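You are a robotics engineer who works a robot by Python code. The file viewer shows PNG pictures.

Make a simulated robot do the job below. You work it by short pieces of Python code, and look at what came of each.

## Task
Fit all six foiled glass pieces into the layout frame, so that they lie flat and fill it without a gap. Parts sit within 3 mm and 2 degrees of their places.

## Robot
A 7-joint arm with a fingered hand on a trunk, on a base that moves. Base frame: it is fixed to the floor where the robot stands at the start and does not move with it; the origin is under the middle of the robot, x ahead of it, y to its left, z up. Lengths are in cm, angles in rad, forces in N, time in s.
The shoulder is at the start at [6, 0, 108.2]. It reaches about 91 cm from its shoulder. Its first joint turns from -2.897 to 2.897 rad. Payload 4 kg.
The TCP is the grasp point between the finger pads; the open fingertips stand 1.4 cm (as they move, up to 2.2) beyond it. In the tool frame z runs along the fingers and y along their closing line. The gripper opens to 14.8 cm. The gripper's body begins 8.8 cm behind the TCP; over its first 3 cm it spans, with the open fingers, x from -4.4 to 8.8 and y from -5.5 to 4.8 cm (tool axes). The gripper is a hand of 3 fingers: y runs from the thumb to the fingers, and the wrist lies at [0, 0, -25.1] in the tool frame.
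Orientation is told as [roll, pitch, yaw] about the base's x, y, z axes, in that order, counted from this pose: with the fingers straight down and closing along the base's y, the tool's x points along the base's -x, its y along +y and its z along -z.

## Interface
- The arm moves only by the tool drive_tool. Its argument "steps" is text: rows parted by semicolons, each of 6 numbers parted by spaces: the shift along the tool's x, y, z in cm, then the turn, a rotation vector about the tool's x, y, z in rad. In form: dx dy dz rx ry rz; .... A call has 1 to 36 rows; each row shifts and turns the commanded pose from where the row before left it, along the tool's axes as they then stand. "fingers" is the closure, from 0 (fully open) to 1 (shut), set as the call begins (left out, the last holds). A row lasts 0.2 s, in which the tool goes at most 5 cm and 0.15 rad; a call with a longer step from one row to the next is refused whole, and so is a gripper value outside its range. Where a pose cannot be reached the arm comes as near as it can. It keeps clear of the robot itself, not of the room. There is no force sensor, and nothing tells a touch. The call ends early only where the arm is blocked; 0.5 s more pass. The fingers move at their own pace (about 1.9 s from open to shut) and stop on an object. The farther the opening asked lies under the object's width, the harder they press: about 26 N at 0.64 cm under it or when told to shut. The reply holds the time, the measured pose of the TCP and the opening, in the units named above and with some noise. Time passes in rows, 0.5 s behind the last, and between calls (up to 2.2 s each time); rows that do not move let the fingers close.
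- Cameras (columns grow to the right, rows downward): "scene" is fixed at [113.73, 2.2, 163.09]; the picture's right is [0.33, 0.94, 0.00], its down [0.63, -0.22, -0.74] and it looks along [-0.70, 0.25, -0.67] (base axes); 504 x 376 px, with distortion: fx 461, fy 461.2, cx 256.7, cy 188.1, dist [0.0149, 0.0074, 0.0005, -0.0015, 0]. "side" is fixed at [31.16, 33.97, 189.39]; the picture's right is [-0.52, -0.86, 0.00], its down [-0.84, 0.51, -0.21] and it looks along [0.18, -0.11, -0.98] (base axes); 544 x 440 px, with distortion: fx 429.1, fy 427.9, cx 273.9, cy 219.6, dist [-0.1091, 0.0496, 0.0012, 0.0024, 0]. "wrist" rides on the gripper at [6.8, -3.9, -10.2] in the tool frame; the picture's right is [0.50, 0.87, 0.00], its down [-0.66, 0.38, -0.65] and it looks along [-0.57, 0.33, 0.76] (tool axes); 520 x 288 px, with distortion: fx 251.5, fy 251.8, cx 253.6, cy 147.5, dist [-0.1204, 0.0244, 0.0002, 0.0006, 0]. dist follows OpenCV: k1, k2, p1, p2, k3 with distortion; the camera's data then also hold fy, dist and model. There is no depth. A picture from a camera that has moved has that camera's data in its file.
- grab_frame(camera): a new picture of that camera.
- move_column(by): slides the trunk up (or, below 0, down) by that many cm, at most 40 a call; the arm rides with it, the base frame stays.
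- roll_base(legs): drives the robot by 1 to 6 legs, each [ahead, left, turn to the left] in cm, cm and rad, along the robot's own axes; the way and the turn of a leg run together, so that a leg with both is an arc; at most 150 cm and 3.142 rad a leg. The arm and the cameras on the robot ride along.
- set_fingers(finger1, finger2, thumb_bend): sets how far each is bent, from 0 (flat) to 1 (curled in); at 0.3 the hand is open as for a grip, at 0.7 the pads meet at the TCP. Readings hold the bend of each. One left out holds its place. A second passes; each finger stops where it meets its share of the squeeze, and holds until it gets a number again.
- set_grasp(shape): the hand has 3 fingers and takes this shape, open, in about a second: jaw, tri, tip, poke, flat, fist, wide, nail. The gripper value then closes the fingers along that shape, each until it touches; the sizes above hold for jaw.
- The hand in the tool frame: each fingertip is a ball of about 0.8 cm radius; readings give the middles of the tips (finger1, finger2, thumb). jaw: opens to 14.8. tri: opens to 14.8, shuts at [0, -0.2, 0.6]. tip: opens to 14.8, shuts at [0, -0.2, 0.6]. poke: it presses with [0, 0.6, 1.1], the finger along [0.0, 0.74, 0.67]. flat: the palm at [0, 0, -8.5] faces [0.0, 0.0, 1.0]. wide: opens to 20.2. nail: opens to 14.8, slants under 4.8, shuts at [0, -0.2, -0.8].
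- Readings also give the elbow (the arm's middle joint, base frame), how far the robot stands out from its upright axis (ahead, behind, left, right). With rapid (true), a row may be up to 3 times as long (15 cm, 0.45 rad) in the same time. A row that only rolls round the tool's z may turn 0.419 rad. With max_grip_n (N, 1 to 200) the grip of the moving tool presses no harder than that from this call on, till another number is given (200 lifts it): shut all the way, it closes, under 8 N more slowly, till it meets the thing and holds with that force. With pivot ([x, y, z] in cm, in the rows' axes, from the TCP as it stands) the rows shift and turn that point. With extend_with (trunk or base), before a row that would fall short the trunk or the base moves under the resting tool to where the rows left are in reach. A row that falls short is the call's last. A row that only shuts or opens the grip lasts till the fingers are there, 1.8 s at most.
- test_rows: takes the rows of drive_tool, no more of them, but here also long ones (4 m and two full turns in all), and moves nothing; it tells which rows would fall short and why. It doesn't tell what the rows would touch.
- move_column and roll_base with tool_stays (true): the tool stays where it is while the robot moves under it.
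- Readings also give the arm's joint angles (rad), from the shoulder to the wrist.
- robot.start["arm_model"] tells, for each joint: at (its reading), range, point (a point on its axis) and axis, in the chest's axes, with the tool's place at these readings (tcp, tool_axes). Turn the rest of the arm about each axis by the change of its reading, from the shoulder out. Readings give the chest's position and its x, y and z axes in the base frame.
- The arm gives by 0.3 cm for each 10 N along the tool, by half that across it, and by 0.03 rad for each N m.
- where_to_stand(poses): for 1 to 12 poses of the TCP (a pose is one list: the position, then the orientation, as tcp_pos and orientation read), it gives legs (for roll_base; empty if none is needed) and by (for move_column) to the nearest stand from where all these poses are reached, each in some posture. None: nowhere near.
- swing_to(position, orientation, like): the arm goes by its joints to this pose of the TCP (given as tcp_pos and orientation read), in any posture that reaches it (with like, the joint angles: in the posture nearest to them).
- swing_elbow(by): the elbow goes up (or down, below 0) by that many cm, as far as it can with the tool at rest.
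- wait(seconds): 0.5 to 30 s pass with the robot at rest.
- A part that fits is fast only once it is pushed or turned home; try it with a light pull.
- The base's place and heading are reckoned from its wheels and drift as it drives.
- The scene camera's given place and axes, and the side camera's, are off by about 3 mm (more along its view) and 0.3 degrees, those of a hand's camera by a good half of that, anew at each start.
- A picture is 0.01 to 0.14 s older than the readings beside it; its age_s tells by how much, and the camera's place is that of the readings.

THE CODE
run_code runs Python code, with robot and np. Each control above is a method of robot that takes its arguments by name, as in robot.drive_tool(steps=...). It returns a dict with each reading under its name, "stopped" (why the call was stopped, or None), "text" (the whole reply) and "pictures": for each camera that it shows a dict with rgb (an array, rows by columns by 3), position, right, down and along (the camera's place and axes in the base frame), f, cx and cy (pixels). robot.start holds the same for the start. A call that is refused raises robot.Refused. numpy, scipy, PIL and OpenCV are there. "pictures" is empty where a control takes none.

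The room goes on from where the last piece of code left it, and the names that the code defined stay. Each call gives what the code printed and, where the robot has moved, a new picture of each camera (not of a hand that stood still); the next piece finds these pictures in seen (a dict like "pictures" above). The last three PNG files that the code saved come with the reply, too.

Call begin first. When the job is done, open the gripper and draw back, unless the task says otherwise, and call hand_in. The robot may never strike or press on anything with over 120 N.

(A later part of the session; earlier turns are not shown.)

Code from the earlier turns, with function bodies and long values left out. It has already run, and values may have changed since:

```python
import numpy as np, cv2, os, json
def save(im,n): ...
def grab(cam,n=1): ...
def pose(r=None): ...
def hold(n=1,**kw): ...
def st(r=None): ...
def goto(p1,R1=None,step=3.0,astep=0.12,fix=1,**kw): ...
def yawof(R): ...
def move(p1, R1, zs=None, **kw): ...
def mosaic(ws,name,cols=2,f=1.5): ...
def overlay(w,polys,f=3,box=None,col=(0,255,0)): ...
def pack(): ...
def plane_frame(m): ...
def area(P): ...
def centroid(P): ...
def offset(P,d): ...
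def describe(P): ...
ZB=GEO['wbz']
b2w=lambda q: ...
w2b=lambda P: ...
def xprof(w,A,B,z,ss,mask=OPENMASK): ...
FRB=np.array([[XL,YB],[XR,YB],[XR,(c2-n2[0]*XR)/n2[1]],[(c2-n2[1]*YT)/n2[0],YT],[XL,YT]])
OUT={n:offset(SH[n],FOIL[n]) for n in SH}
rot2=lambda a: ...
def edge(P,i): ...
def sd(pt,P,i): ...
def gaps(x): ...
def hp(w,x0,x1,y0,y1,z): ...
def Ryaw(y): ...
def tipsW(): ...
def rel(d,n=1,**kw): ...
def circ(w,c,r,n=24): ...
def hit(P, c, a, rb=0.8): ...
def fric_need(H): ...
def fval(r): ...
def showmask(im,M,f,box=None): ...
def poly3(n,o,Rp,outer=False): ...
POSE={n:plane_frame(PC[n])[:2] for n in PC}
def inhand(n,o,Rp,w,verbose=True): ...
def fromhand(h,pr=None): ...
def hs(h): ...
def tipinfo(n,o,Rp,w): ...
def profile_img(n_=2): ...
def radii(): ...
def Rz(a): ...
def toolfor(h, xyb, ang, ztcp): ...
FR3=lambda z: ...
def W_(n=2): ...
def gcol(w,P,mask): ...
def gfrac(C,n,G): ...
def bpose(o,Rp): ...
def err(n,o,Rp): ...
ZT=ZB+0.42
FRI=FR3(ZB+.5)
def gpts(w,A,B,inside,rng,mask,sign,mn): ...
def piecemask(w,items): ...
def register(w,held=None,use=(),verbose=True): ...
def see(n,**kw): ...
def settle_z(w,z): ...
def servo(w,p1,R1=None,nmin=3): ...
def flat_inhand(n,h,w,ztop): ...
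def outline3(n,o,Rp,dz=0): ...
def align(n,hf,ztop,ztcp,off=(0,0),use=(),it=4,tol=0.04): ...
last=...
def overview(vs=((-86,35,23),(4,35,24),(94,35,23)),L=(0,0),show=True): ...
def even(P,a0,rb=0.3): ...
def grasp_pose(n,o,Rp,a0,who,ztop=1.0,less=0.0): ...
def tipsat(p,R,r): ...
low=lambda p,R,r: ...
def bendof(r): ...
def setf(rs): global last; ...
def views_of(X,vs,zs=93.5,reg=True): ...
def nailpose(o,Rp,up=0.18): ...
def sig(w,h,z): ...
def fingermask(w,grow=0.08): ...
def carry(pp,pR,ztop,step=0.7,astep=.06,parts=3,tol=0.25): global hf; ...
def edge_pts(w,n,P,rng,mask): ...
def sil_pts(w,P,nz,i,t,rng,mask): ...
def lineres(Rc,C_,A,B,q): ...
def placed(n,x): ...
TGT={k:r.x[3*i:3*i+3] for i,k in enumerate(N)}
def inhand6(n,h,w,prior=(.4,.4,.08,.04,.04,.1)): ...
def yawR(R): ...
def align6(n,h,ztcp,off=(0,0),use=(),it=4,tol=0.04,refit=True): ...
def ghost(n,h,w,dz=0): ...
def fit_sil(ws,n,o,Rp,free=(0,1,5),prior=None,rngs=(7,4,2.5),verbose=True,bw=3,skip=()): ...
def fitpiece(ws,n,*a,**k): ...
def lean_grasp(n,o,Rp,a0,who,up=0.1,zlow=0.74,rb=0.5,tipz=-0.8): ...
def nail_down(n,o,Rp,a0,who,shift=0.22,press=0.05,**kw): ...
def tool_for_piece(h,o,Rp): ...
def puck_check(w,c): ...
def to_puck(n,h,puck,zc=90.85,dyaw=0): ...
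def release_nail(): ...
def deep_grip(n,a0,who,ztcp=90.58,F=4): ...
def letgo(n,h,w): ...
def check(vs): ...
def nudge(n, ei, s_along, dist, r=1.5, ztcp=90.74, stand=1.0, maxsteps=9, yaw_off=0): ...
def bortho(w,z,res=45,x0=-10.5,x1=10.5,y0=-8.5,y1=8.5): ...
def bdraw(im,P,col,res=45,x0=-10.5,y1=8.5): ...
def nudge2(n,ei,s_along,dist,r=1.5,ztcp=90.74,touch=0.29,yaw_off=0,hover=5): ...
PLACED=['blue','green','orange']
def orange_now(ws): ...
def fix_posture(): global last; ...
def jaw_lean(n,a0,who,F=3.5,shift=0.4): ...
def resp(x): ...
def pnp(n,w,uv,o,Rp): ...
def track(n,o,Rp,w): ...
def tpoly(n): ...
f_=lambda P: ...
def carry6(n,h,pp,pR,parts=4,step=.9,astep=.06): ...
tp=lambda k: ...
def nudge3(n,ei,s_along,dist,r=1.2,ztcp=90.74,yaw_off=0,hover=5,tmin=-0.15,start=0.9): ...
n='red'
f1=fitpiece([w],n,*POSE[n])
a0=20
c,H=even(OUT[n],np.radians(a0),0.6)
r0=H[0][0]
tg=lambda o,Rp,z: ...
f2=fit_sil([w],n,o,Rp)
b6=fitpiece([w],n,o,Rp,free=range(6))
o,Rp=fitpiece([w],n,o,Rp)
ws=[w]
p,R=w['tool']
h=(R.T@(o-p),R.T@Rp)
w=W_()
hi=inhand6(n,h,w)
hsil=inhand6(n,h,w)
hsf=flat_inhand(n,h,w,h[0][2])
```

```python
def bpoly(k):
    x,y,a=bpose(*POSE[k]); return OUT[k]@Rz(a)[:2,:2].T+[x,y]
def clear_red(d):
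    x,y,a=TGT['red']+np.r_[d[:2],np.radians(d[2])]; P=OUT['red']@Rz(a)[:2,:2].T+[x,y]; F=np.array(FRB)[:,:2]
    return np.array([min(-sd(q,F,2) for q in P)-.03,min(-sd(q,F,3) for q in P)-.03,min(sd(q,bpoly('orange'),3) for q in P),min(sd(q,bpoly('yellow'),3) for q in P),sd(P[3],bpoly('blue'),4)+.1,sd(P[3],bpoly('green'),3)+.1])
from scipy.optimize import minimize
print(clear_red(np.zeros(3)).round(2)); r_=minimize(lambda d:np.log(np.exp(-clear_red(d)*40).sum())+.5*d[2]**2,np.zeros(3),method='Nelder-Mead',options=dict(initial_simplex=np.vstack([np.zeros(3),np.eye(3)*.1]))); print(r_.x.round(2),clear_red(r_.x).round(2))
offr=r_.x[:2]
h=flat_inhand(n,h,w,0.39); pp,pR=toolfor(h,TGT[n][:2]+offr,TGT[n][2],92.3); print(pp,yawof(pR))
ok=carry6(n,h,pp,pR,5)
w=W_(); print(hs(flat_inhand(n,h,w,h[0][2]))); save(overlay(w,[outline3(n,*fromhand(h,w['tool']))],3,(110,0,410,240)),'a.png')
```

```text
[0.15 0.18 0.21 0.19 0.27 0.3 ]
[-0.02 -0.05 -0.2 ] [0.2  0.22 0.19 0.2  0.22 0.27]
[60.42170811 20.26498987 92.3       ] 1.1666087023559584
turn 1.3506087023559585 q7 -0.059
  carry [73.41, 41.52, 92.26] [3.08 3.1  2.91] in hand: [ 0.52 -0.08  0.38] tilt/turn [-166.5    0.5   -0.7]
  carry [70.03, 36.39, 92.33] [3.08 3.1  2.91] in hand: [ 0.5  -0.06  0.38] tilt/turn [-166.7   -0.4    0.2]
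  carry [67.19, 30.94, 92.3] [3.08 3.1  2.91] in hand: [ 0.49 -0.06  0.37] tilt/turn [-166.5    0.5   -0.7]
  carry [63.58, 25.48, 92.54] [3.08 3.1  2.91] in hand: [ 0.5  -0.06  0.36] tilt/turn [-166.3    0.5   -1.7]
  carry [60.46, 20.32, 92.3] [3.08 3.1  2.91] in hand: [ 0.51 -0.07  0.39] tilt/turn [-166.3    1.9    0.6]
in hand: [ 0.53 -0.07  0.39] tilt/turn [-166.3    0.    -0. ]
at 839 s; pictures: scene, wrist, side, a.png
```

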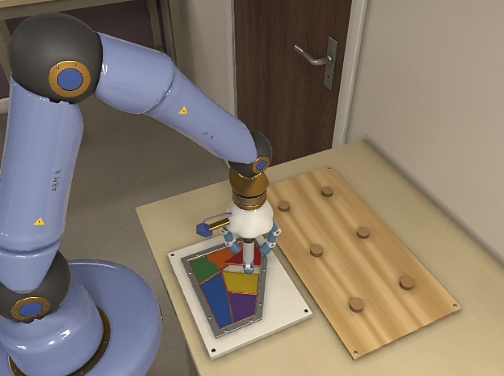

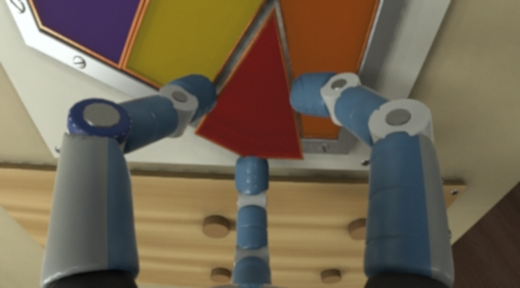

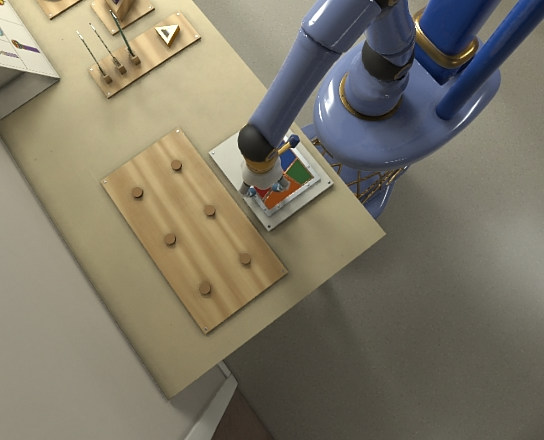

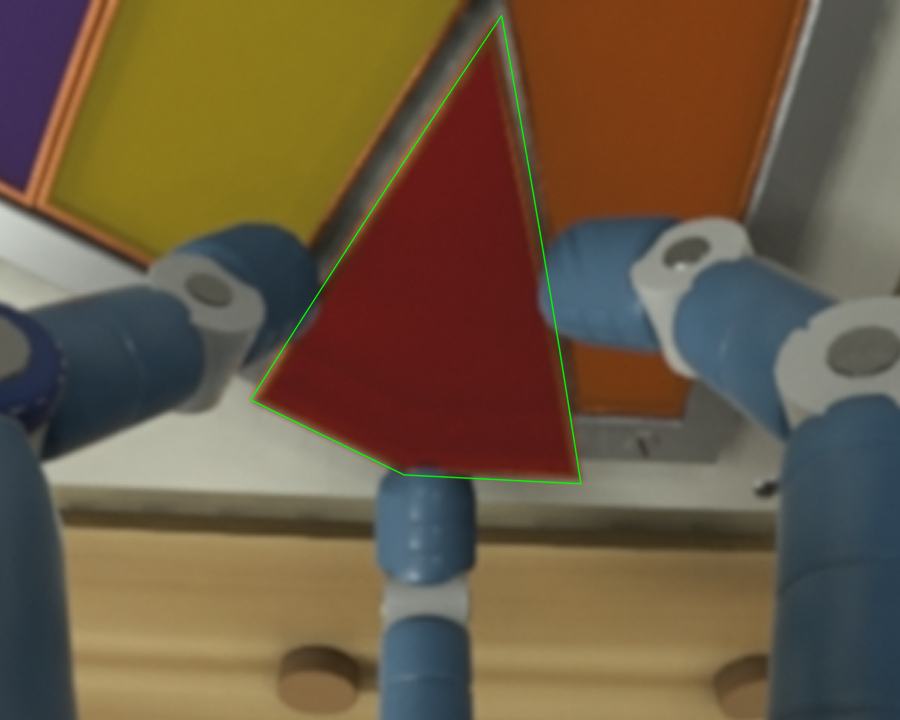

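```python
h=flat_inhand(n,h,w,0.39); offr=np.array([-0.02,0.0])
hk,w=align6(n,h,91.65,off=offr,use=('yellow','purple'),it=2,refit=False)
h=flat_inhand(n,h,w,0.39)
hk,w=align6(n,h,91.24,off=offr,use=('yellow','purple'),it=5,tol=0.05,refit=False)
print(hs(flat_inhand(n,h,w,h[0][2])),hs(inhand6(n,h,w)))
o_,R_=fromhand(hk,w['tool']); Pd=outline3(n,o_,R_); Pd[:,2]=ZT
save(overlay(w,[outline3(n,o_,R_),Pd,FRI,outline3('yellow',*POSE['yellow']),outline3('orange',*POSE['orange'])],4,(130,0,400,220)),'a.png')
```

```text
align err [0.05 0.01 0.74] z 92.25 tilt [0.19 0.39] in hand: [ 0.53 -0.07  0.39] tilt/turn [-166.3    0.    -0. ]
  align err [-0.04  0.19  0.21] z 91.64 tilt [ 0.15 -0.07] in hand: [ 0.53 -0.07  0.39] tilt/turn [-166.3    0.    -0. ]
  align err [-0.05  0.02  0.14] z 91.57 tilt [ 0.18 -0.07] in hand: [ 0.53 -0.07  0.39] tilt/turn [-166.3    0.    -0. ]
  align err [-0.04  0.01 -0.06] z 91.57 tilt [ 0.18 -0.07] in hand: [ 0.53 -0.09  0.39] tilt/turn [-166.5   -0.    -0. ]
  align err [ 0.12 -0.   -0.02] z 91.18 tilt [0.17 0.  ] in hand: [ 0.53 -0.09  0.39] tilt/turn [-166.5   -0.    -0. ]
  align err [ 0.03  0.   -0.02] z 91.18 tilt [ 0.21 -0.13] in hand: [ 0.53 -0.09  0.39] tilt/turn [-166.5   -0.    -0. ]
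in hand: [ 0.53 -0.08  0.39] tilt/turn [-166.4    0.     0. ] in hand: [ 0.51 -0.08  0.38] tilt/turn [-166.5    1.2   -0.3]
at 843 s; pictures: scene, wrist, side, a.png
```

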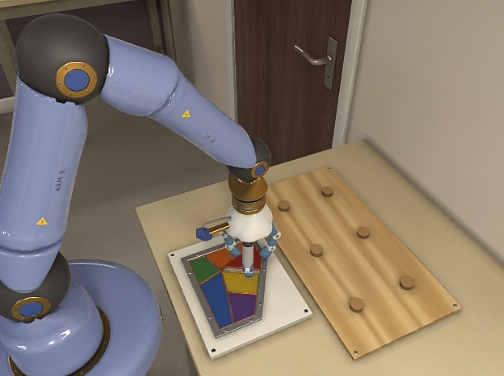

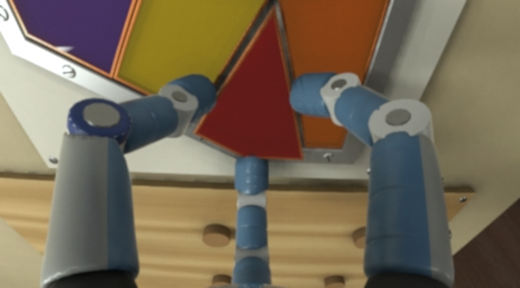

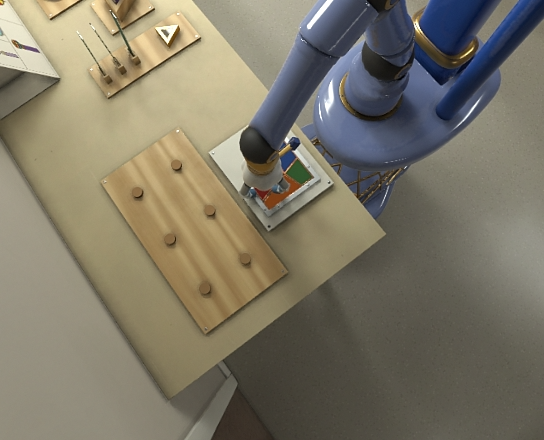

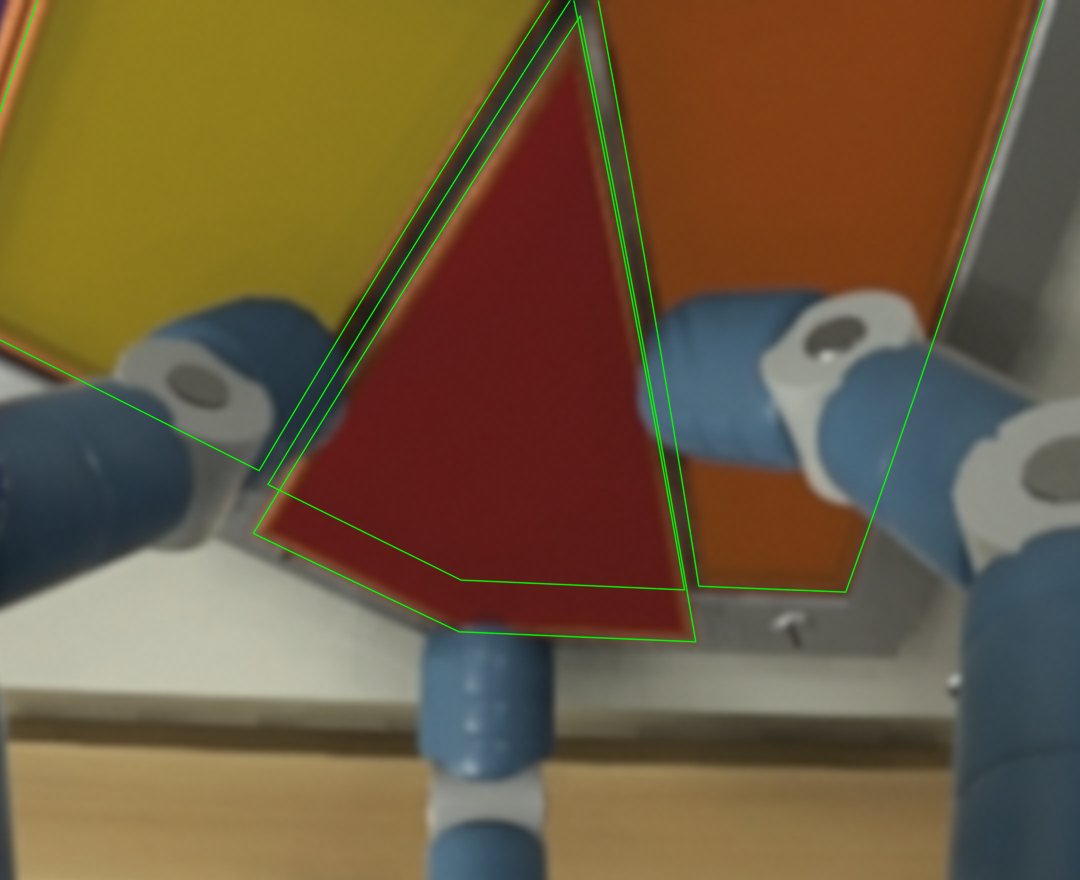

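```python
letgo(n,hk,w); ws=check(((94,35,23),(150,30,22),(-86,35,23))); orange_now(ws)
```

```text
reg [-0.05  0.01 -0.06] [ 0.0008  0.0004 -0.0001] [('wb0', 80), ('wb1', 59), ('wb2', 69), ('wb3', 59)] +9 frame
reg [-0.03  0.01 -0.02] [-0.      0.0005  0.0006] [('wb0', 48), ('wb1', 14), ('wb2', 66), ('wb3', 60)] +9 frame
reg [-0.1  -0.08  0.02] [-0.0001 -0.0009 -0.0007] [('wb0', 69), ('wb1', 57), ('wb2', 80), ('wb3', 60)] +10 frame
blue err [ 0.07 -0.09 -0.12] flat fit [ 0.08 -0.09 -0.08] corner heights [0.43 0.36 0.43 0.47 0.45]
green err [ 0.11 -0.03 -0.93] flat fit [ 0.11 -0.03 -0.77] corner heights [0.42 0.37 0.39 0.47]
orange err [-0.14 -0.06 -1.2 ] flat fit [-0.14 -0.07 -0.77] corner heights [0.54 0.55 0.33 0.33]
purple err [ 0.08 -0.12 -0.22] flat fit [ 0.08 -0.12 -0.28] corner heights [0.39 0.4  0.43 0.43]
yellow err [ 0.04 -0.14 -0.06] flat fit [ 0.04 -0.15 -0.19] corner heights [0.44 0.44 0.39 0.37]
red err [-0.08  0.04  0.36] flat fit [-0.09  0.05  0.44] corner heights [0.49 0.48 0.44 0.4 ]
orange sil [-0.09 -0.1   0.14] 6dof [-0.14 -0.08 -0.55] [0.51 0.48 0.29 0.37] inner [-0.14 -0.07 -0.76]
at 861 s; pictures: scene, wrist, side, b.png, a.png
```

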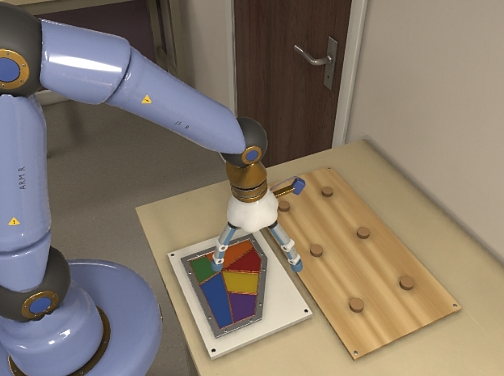

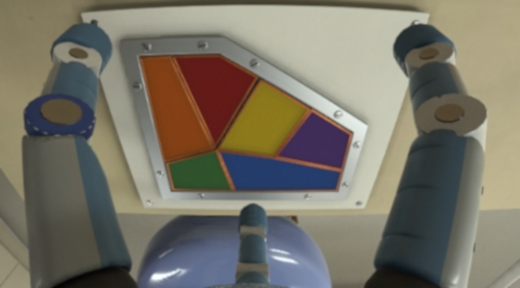

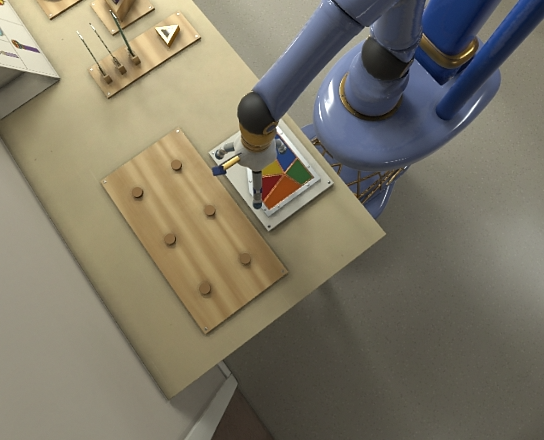

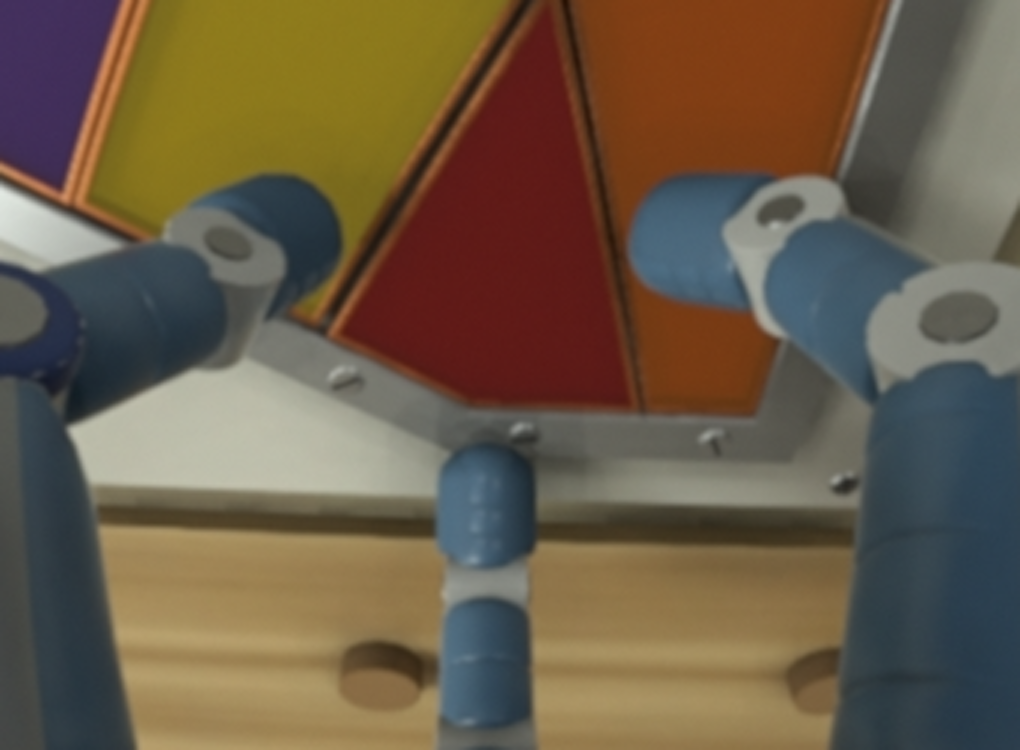

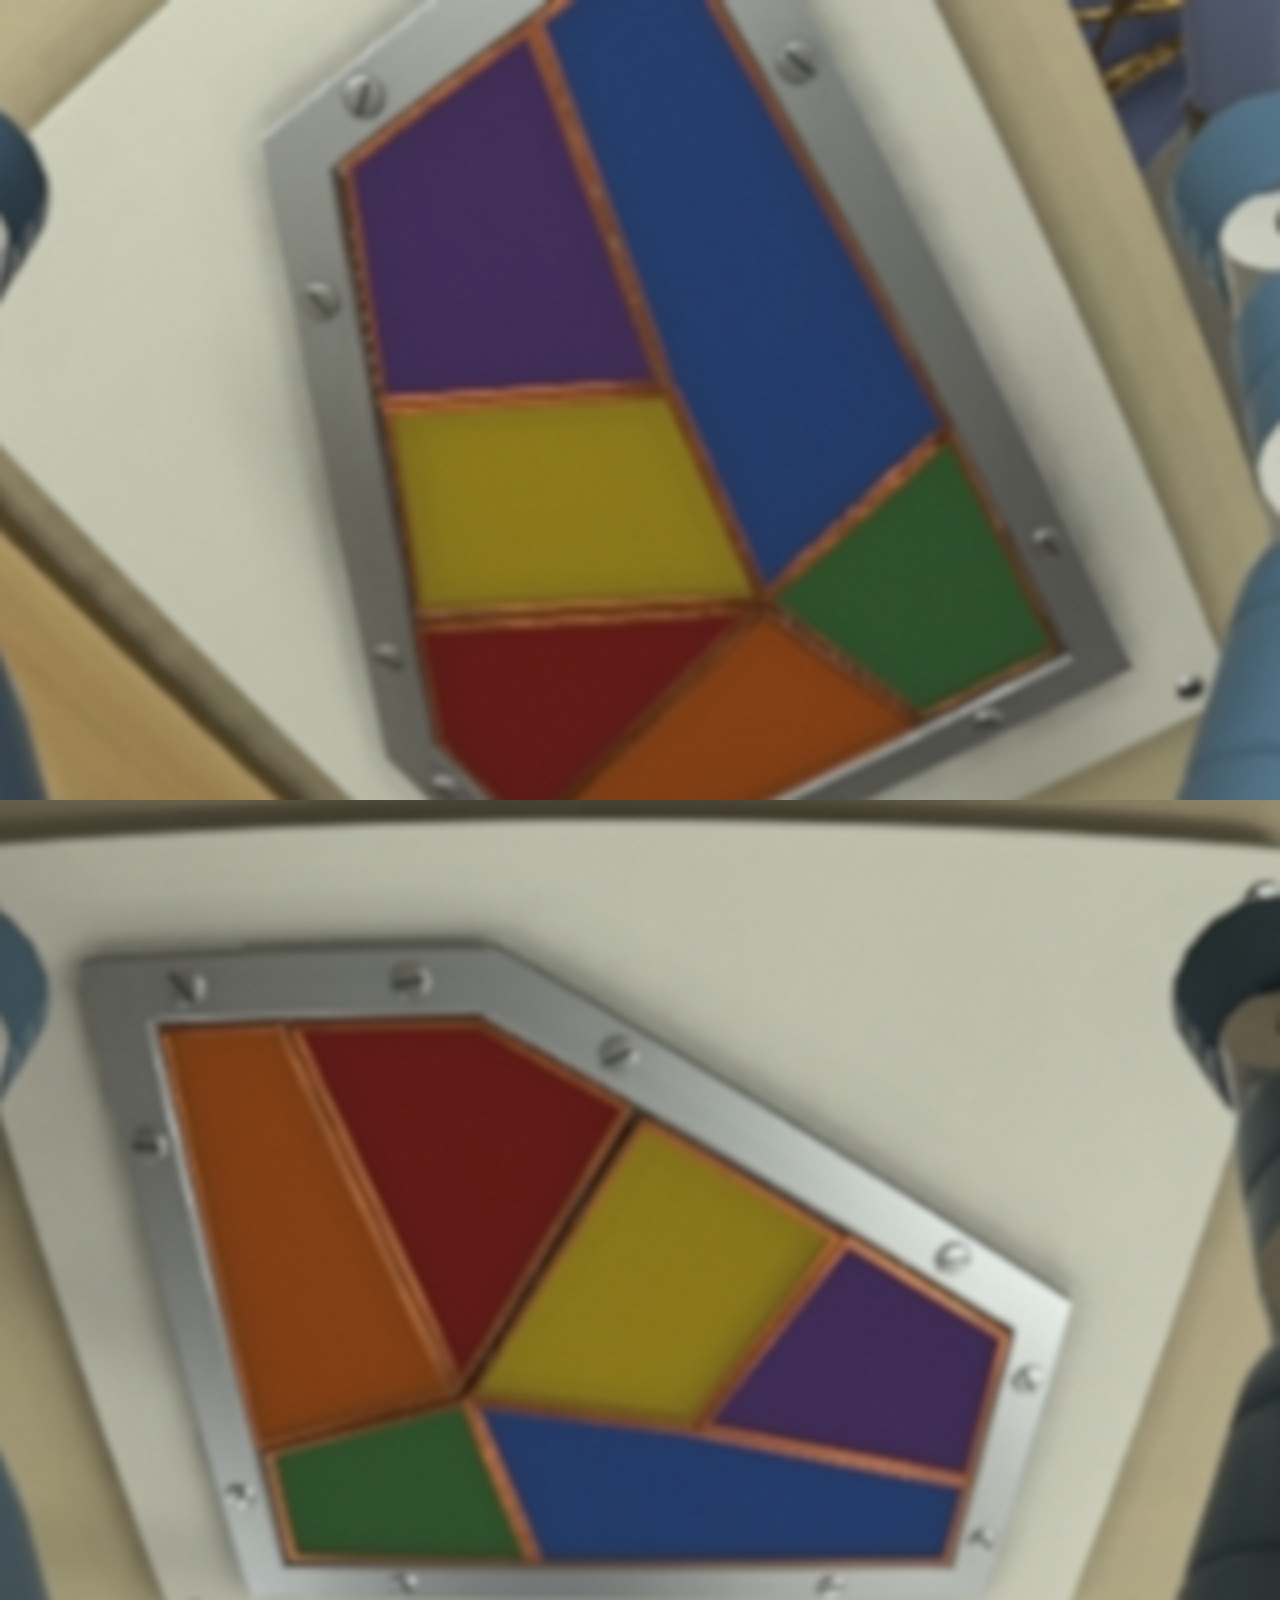

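```python
X=np.r_[b2w((-1,1)),89.4]
wl=views_of(X,[(-86,55,22),(-140,52,22),(170,52,23),(60,50,22),(-86,22,23)],zs=93.0)
print(len(wl))
save(np.vstack([np.hstack([cv2.resize(x['rgb'][40:210,120:400],None,fx=3,fy=3,interpolation=cv2.INTER_CUBIC) for x in wl[i:i+2]]) for i in (0,2)]),'a.png')
allw=ws+wl
for k in PLACED:
    o,Rp=fitpiece(allw,k,*POSE[k],free=range(6),verbose=False,rngs=(4,3,2.5)); print(k,err(k,o,Rp).round(2),(outline3(k,o,Rp)[:,2]-ZB).round(2))
orange_now(allw)
im=np.median([bortho(x,ZT,res=60) for x in ws+wl[-1:]],0).astype(np.uint8); im2=im.copy()
for k in OUT: bdraw(im2,tpoly(k),(0,255,255),res=60)
save(im,'b.png'); save(im2,'c.png')
```

```text
reg [-0.04 -0.01  0.06] [ 0.0012 -0.0005  0.0004] [('wb0', 80), ('wb1', 57), ('wb2', 60), ('wb3', 69)] +9 frame
reg [-0.11 -0.06 -0.07] [-0.0005  0.0003 -0.0007] [('wb0', 66), ('wb1', 10), ('wb2', 62), ('wb3', 63)] +8 frame
reg [ 0.04  0.03 -0.08] [ 0.     -0.0001  0.0002] [('wb0', 58), ('wb1', 11), ('wb2', 67), ('wb3', 72)] +9 frame
reg [ 0.01 -0.08 -0.06] [ 0.0008 -0.0011 -0.0017] [('wb0', 26), ('wb1', 63), ('wb2', 74), ('wb3', 50)] +10 frame
reg [-0.02 -0.02  0.08] [-0.0002 -0.0004  0.0005] [('wb0', 69), ('wb1', 59), ('wb2', 74), ('wb3', 72)] +9 frame
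5
blue [ 0.07 -0.09 -0.14] [0.44 0.39 0.42 0.45 0.44]
green [ 0.1  -0.03 -0.91] [0.41 0.35 0.42 0.49]
orange [-0.14 -0.   -0.58] [0.51 0.47 0.36 0.45]
purple [ 0.07 -0.12 -0.21] [0.39 0.41 0.45 0.45]
yellow [ 0.03 -0.15 -0.28] [0.41 0.42 0.42 0.41]
red [-0.08  0.04  0.46] [0.47 0.47 0.46 0.42]
orange sil [-0.09 -0.07  0.11] 6dof [-0.13 -0.03  0.01] [0.54 0.46 0.44 0.6 ] inner [-0.15  0.01 -0.31]
at 879 s; pictures: scene, wrist, side, a.png, b.png, c.png
```

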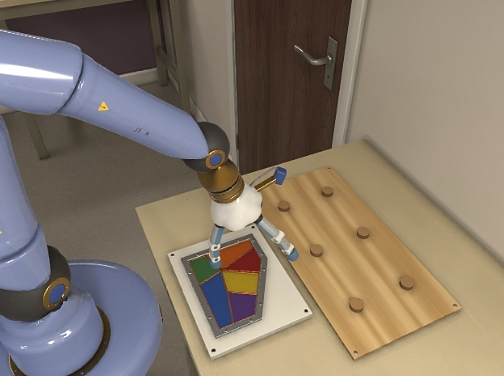

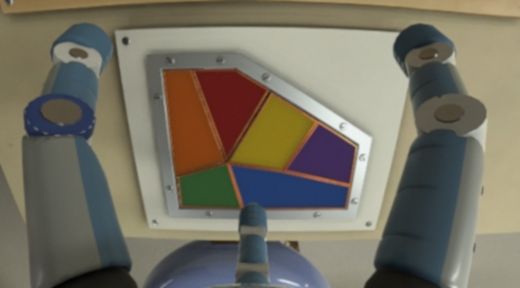

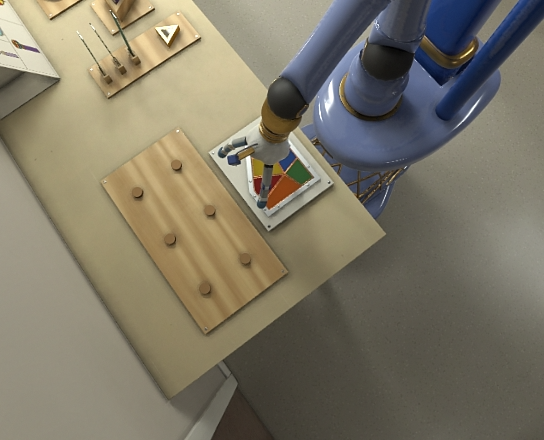

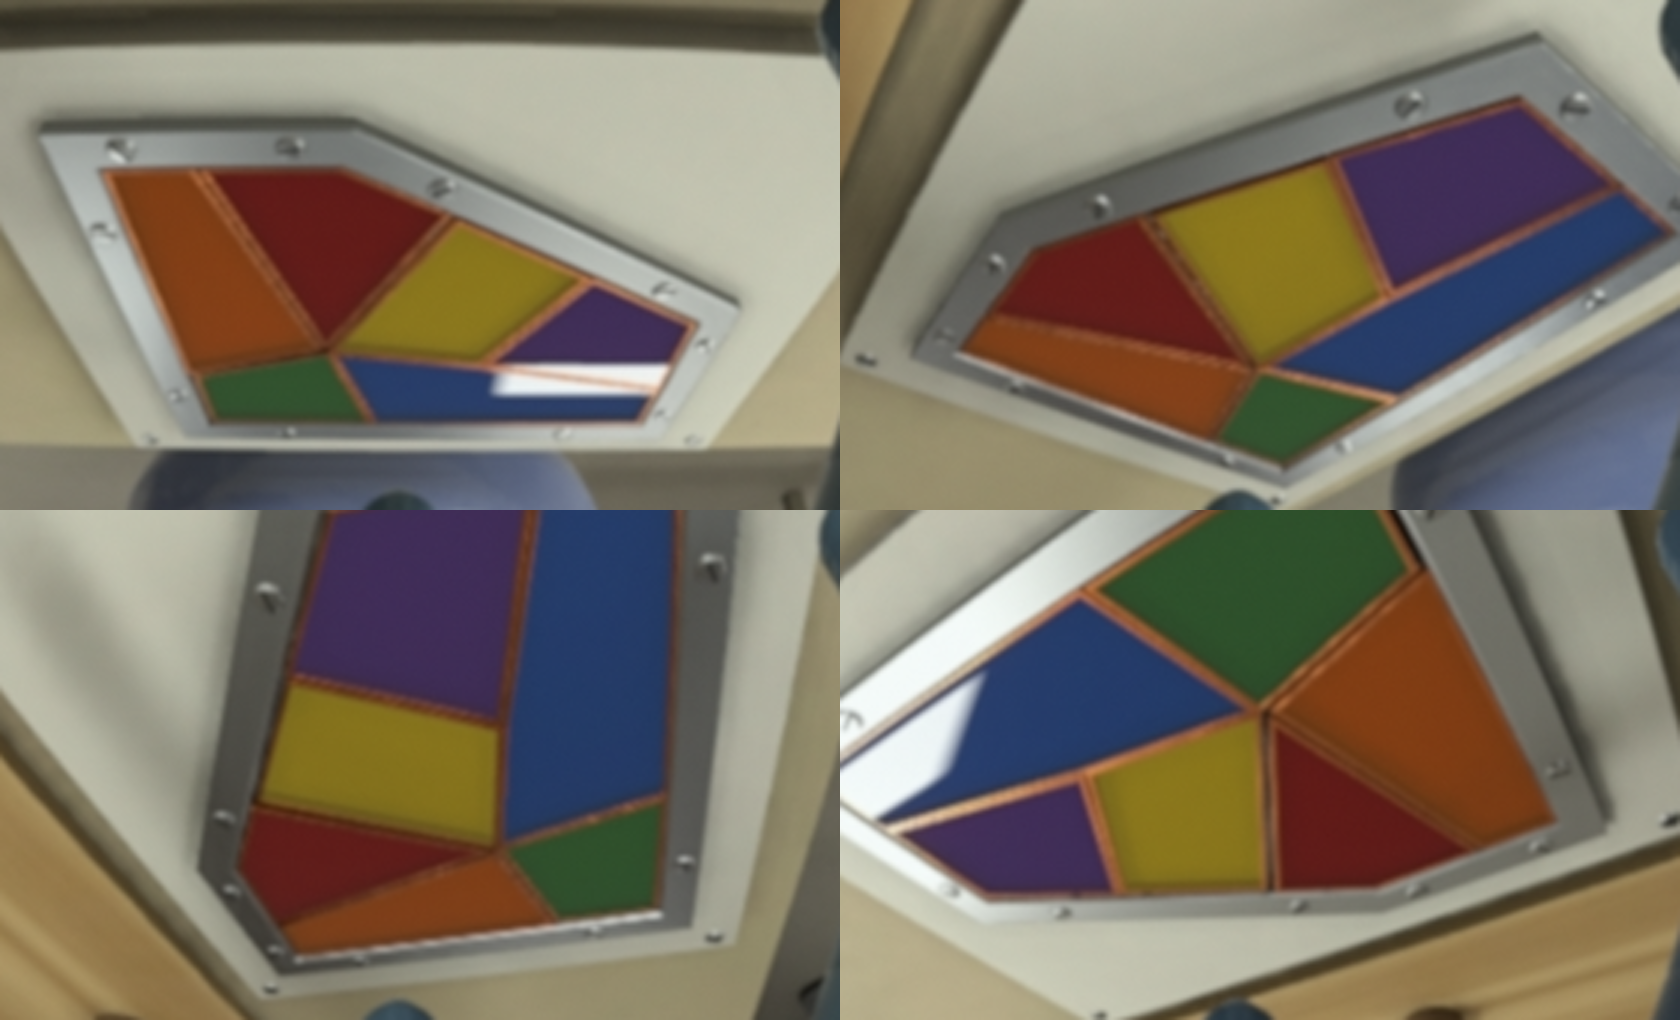

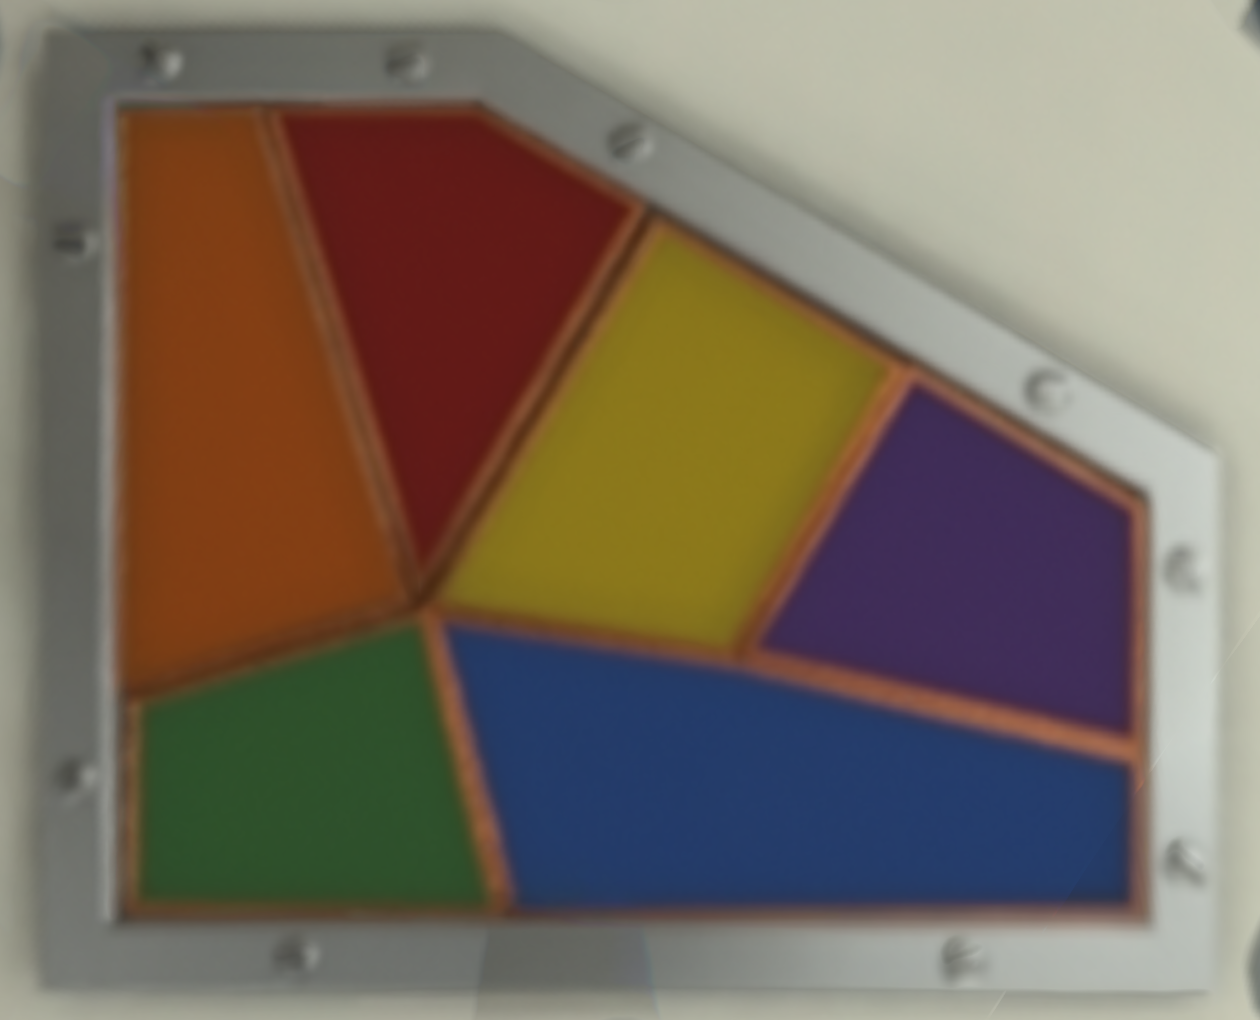

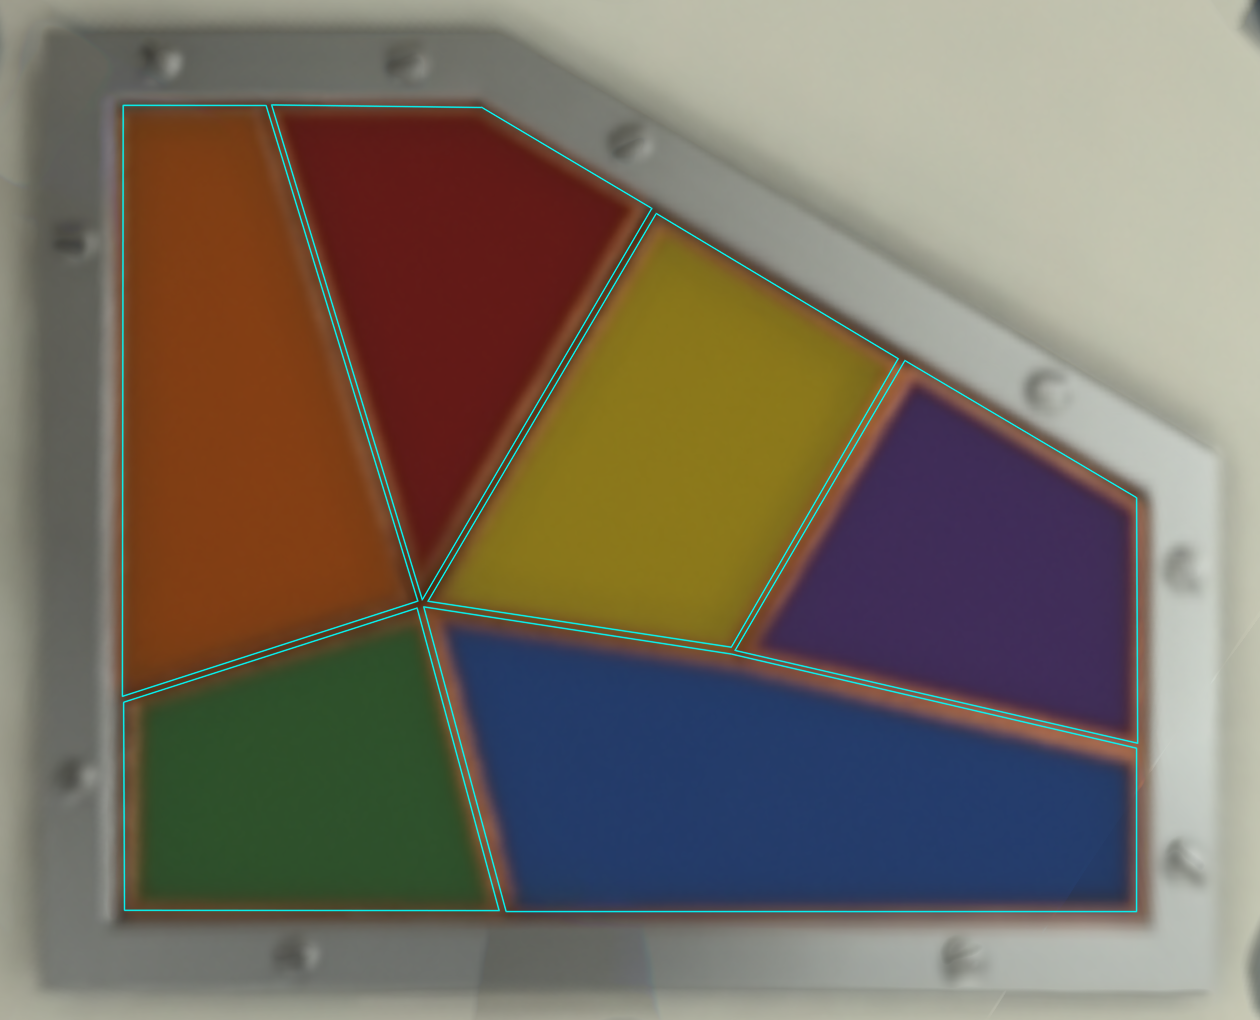

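```python
hold(1,fingers=0); rel([0,0,10],4); p,R=pose(); print(move(np.array([64,20,116.]),Ryaw(yawof(R)))); hold(5); st()
w=W_(); save(cv2.resize(w['rgb'],None,fx=2,fy=2,interpolation=cv2.INTER_CUBIC),'a.png')
sc=grab('scene',1); save(cv2.resize(sc['rgb'][150:376,120:480],None,fx=3,fy=3,interpolation=cv2.INTER_CUBIC),'b.png')
```

```text
True
t 883.7 pos [64.07, 20.09, 115.8] ori [0.004, 0.0, -2.05] w 14.7 bend [0.3, 0.3, 0.3] tips [[7.09, 4.03, 0.58], [-7.06, 4.1, 0.61], [-0.07, -8.26, 0.6]] stop None
at 884 s; pictures: scene, wrist, side, a.png, b.png
```

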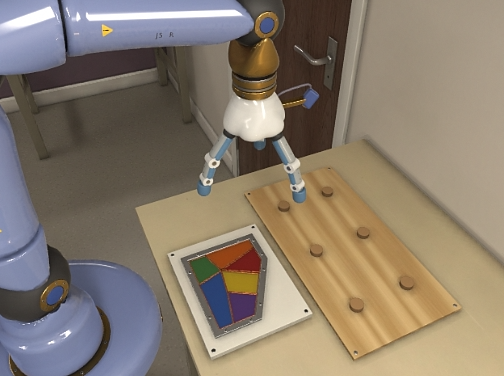

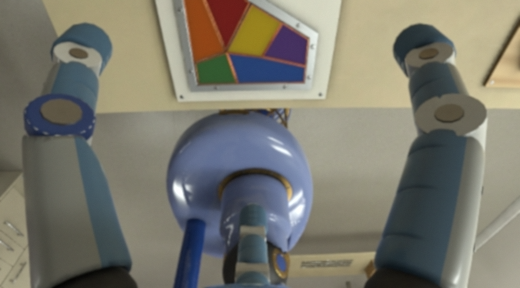

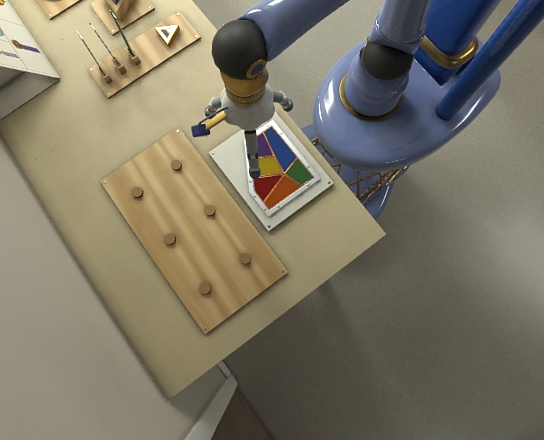

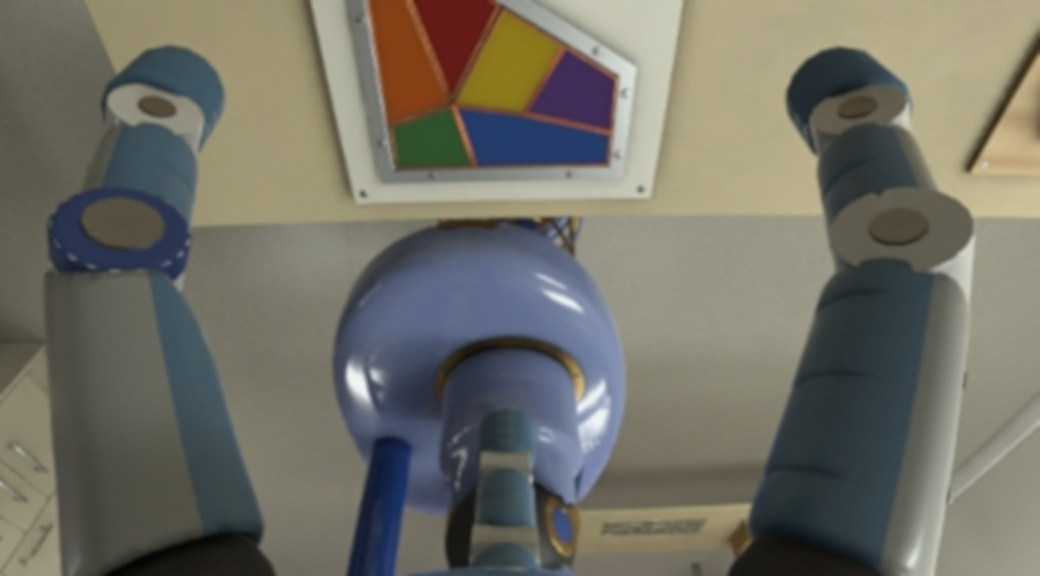

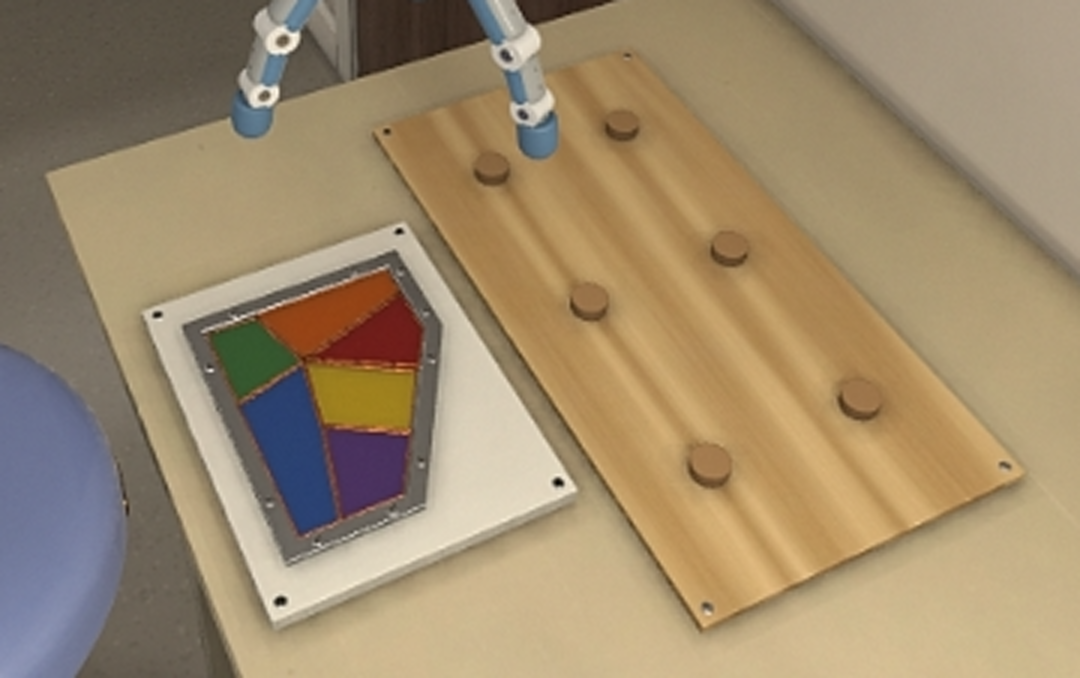

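Request:
hand_in()

```text
Handed in.
```

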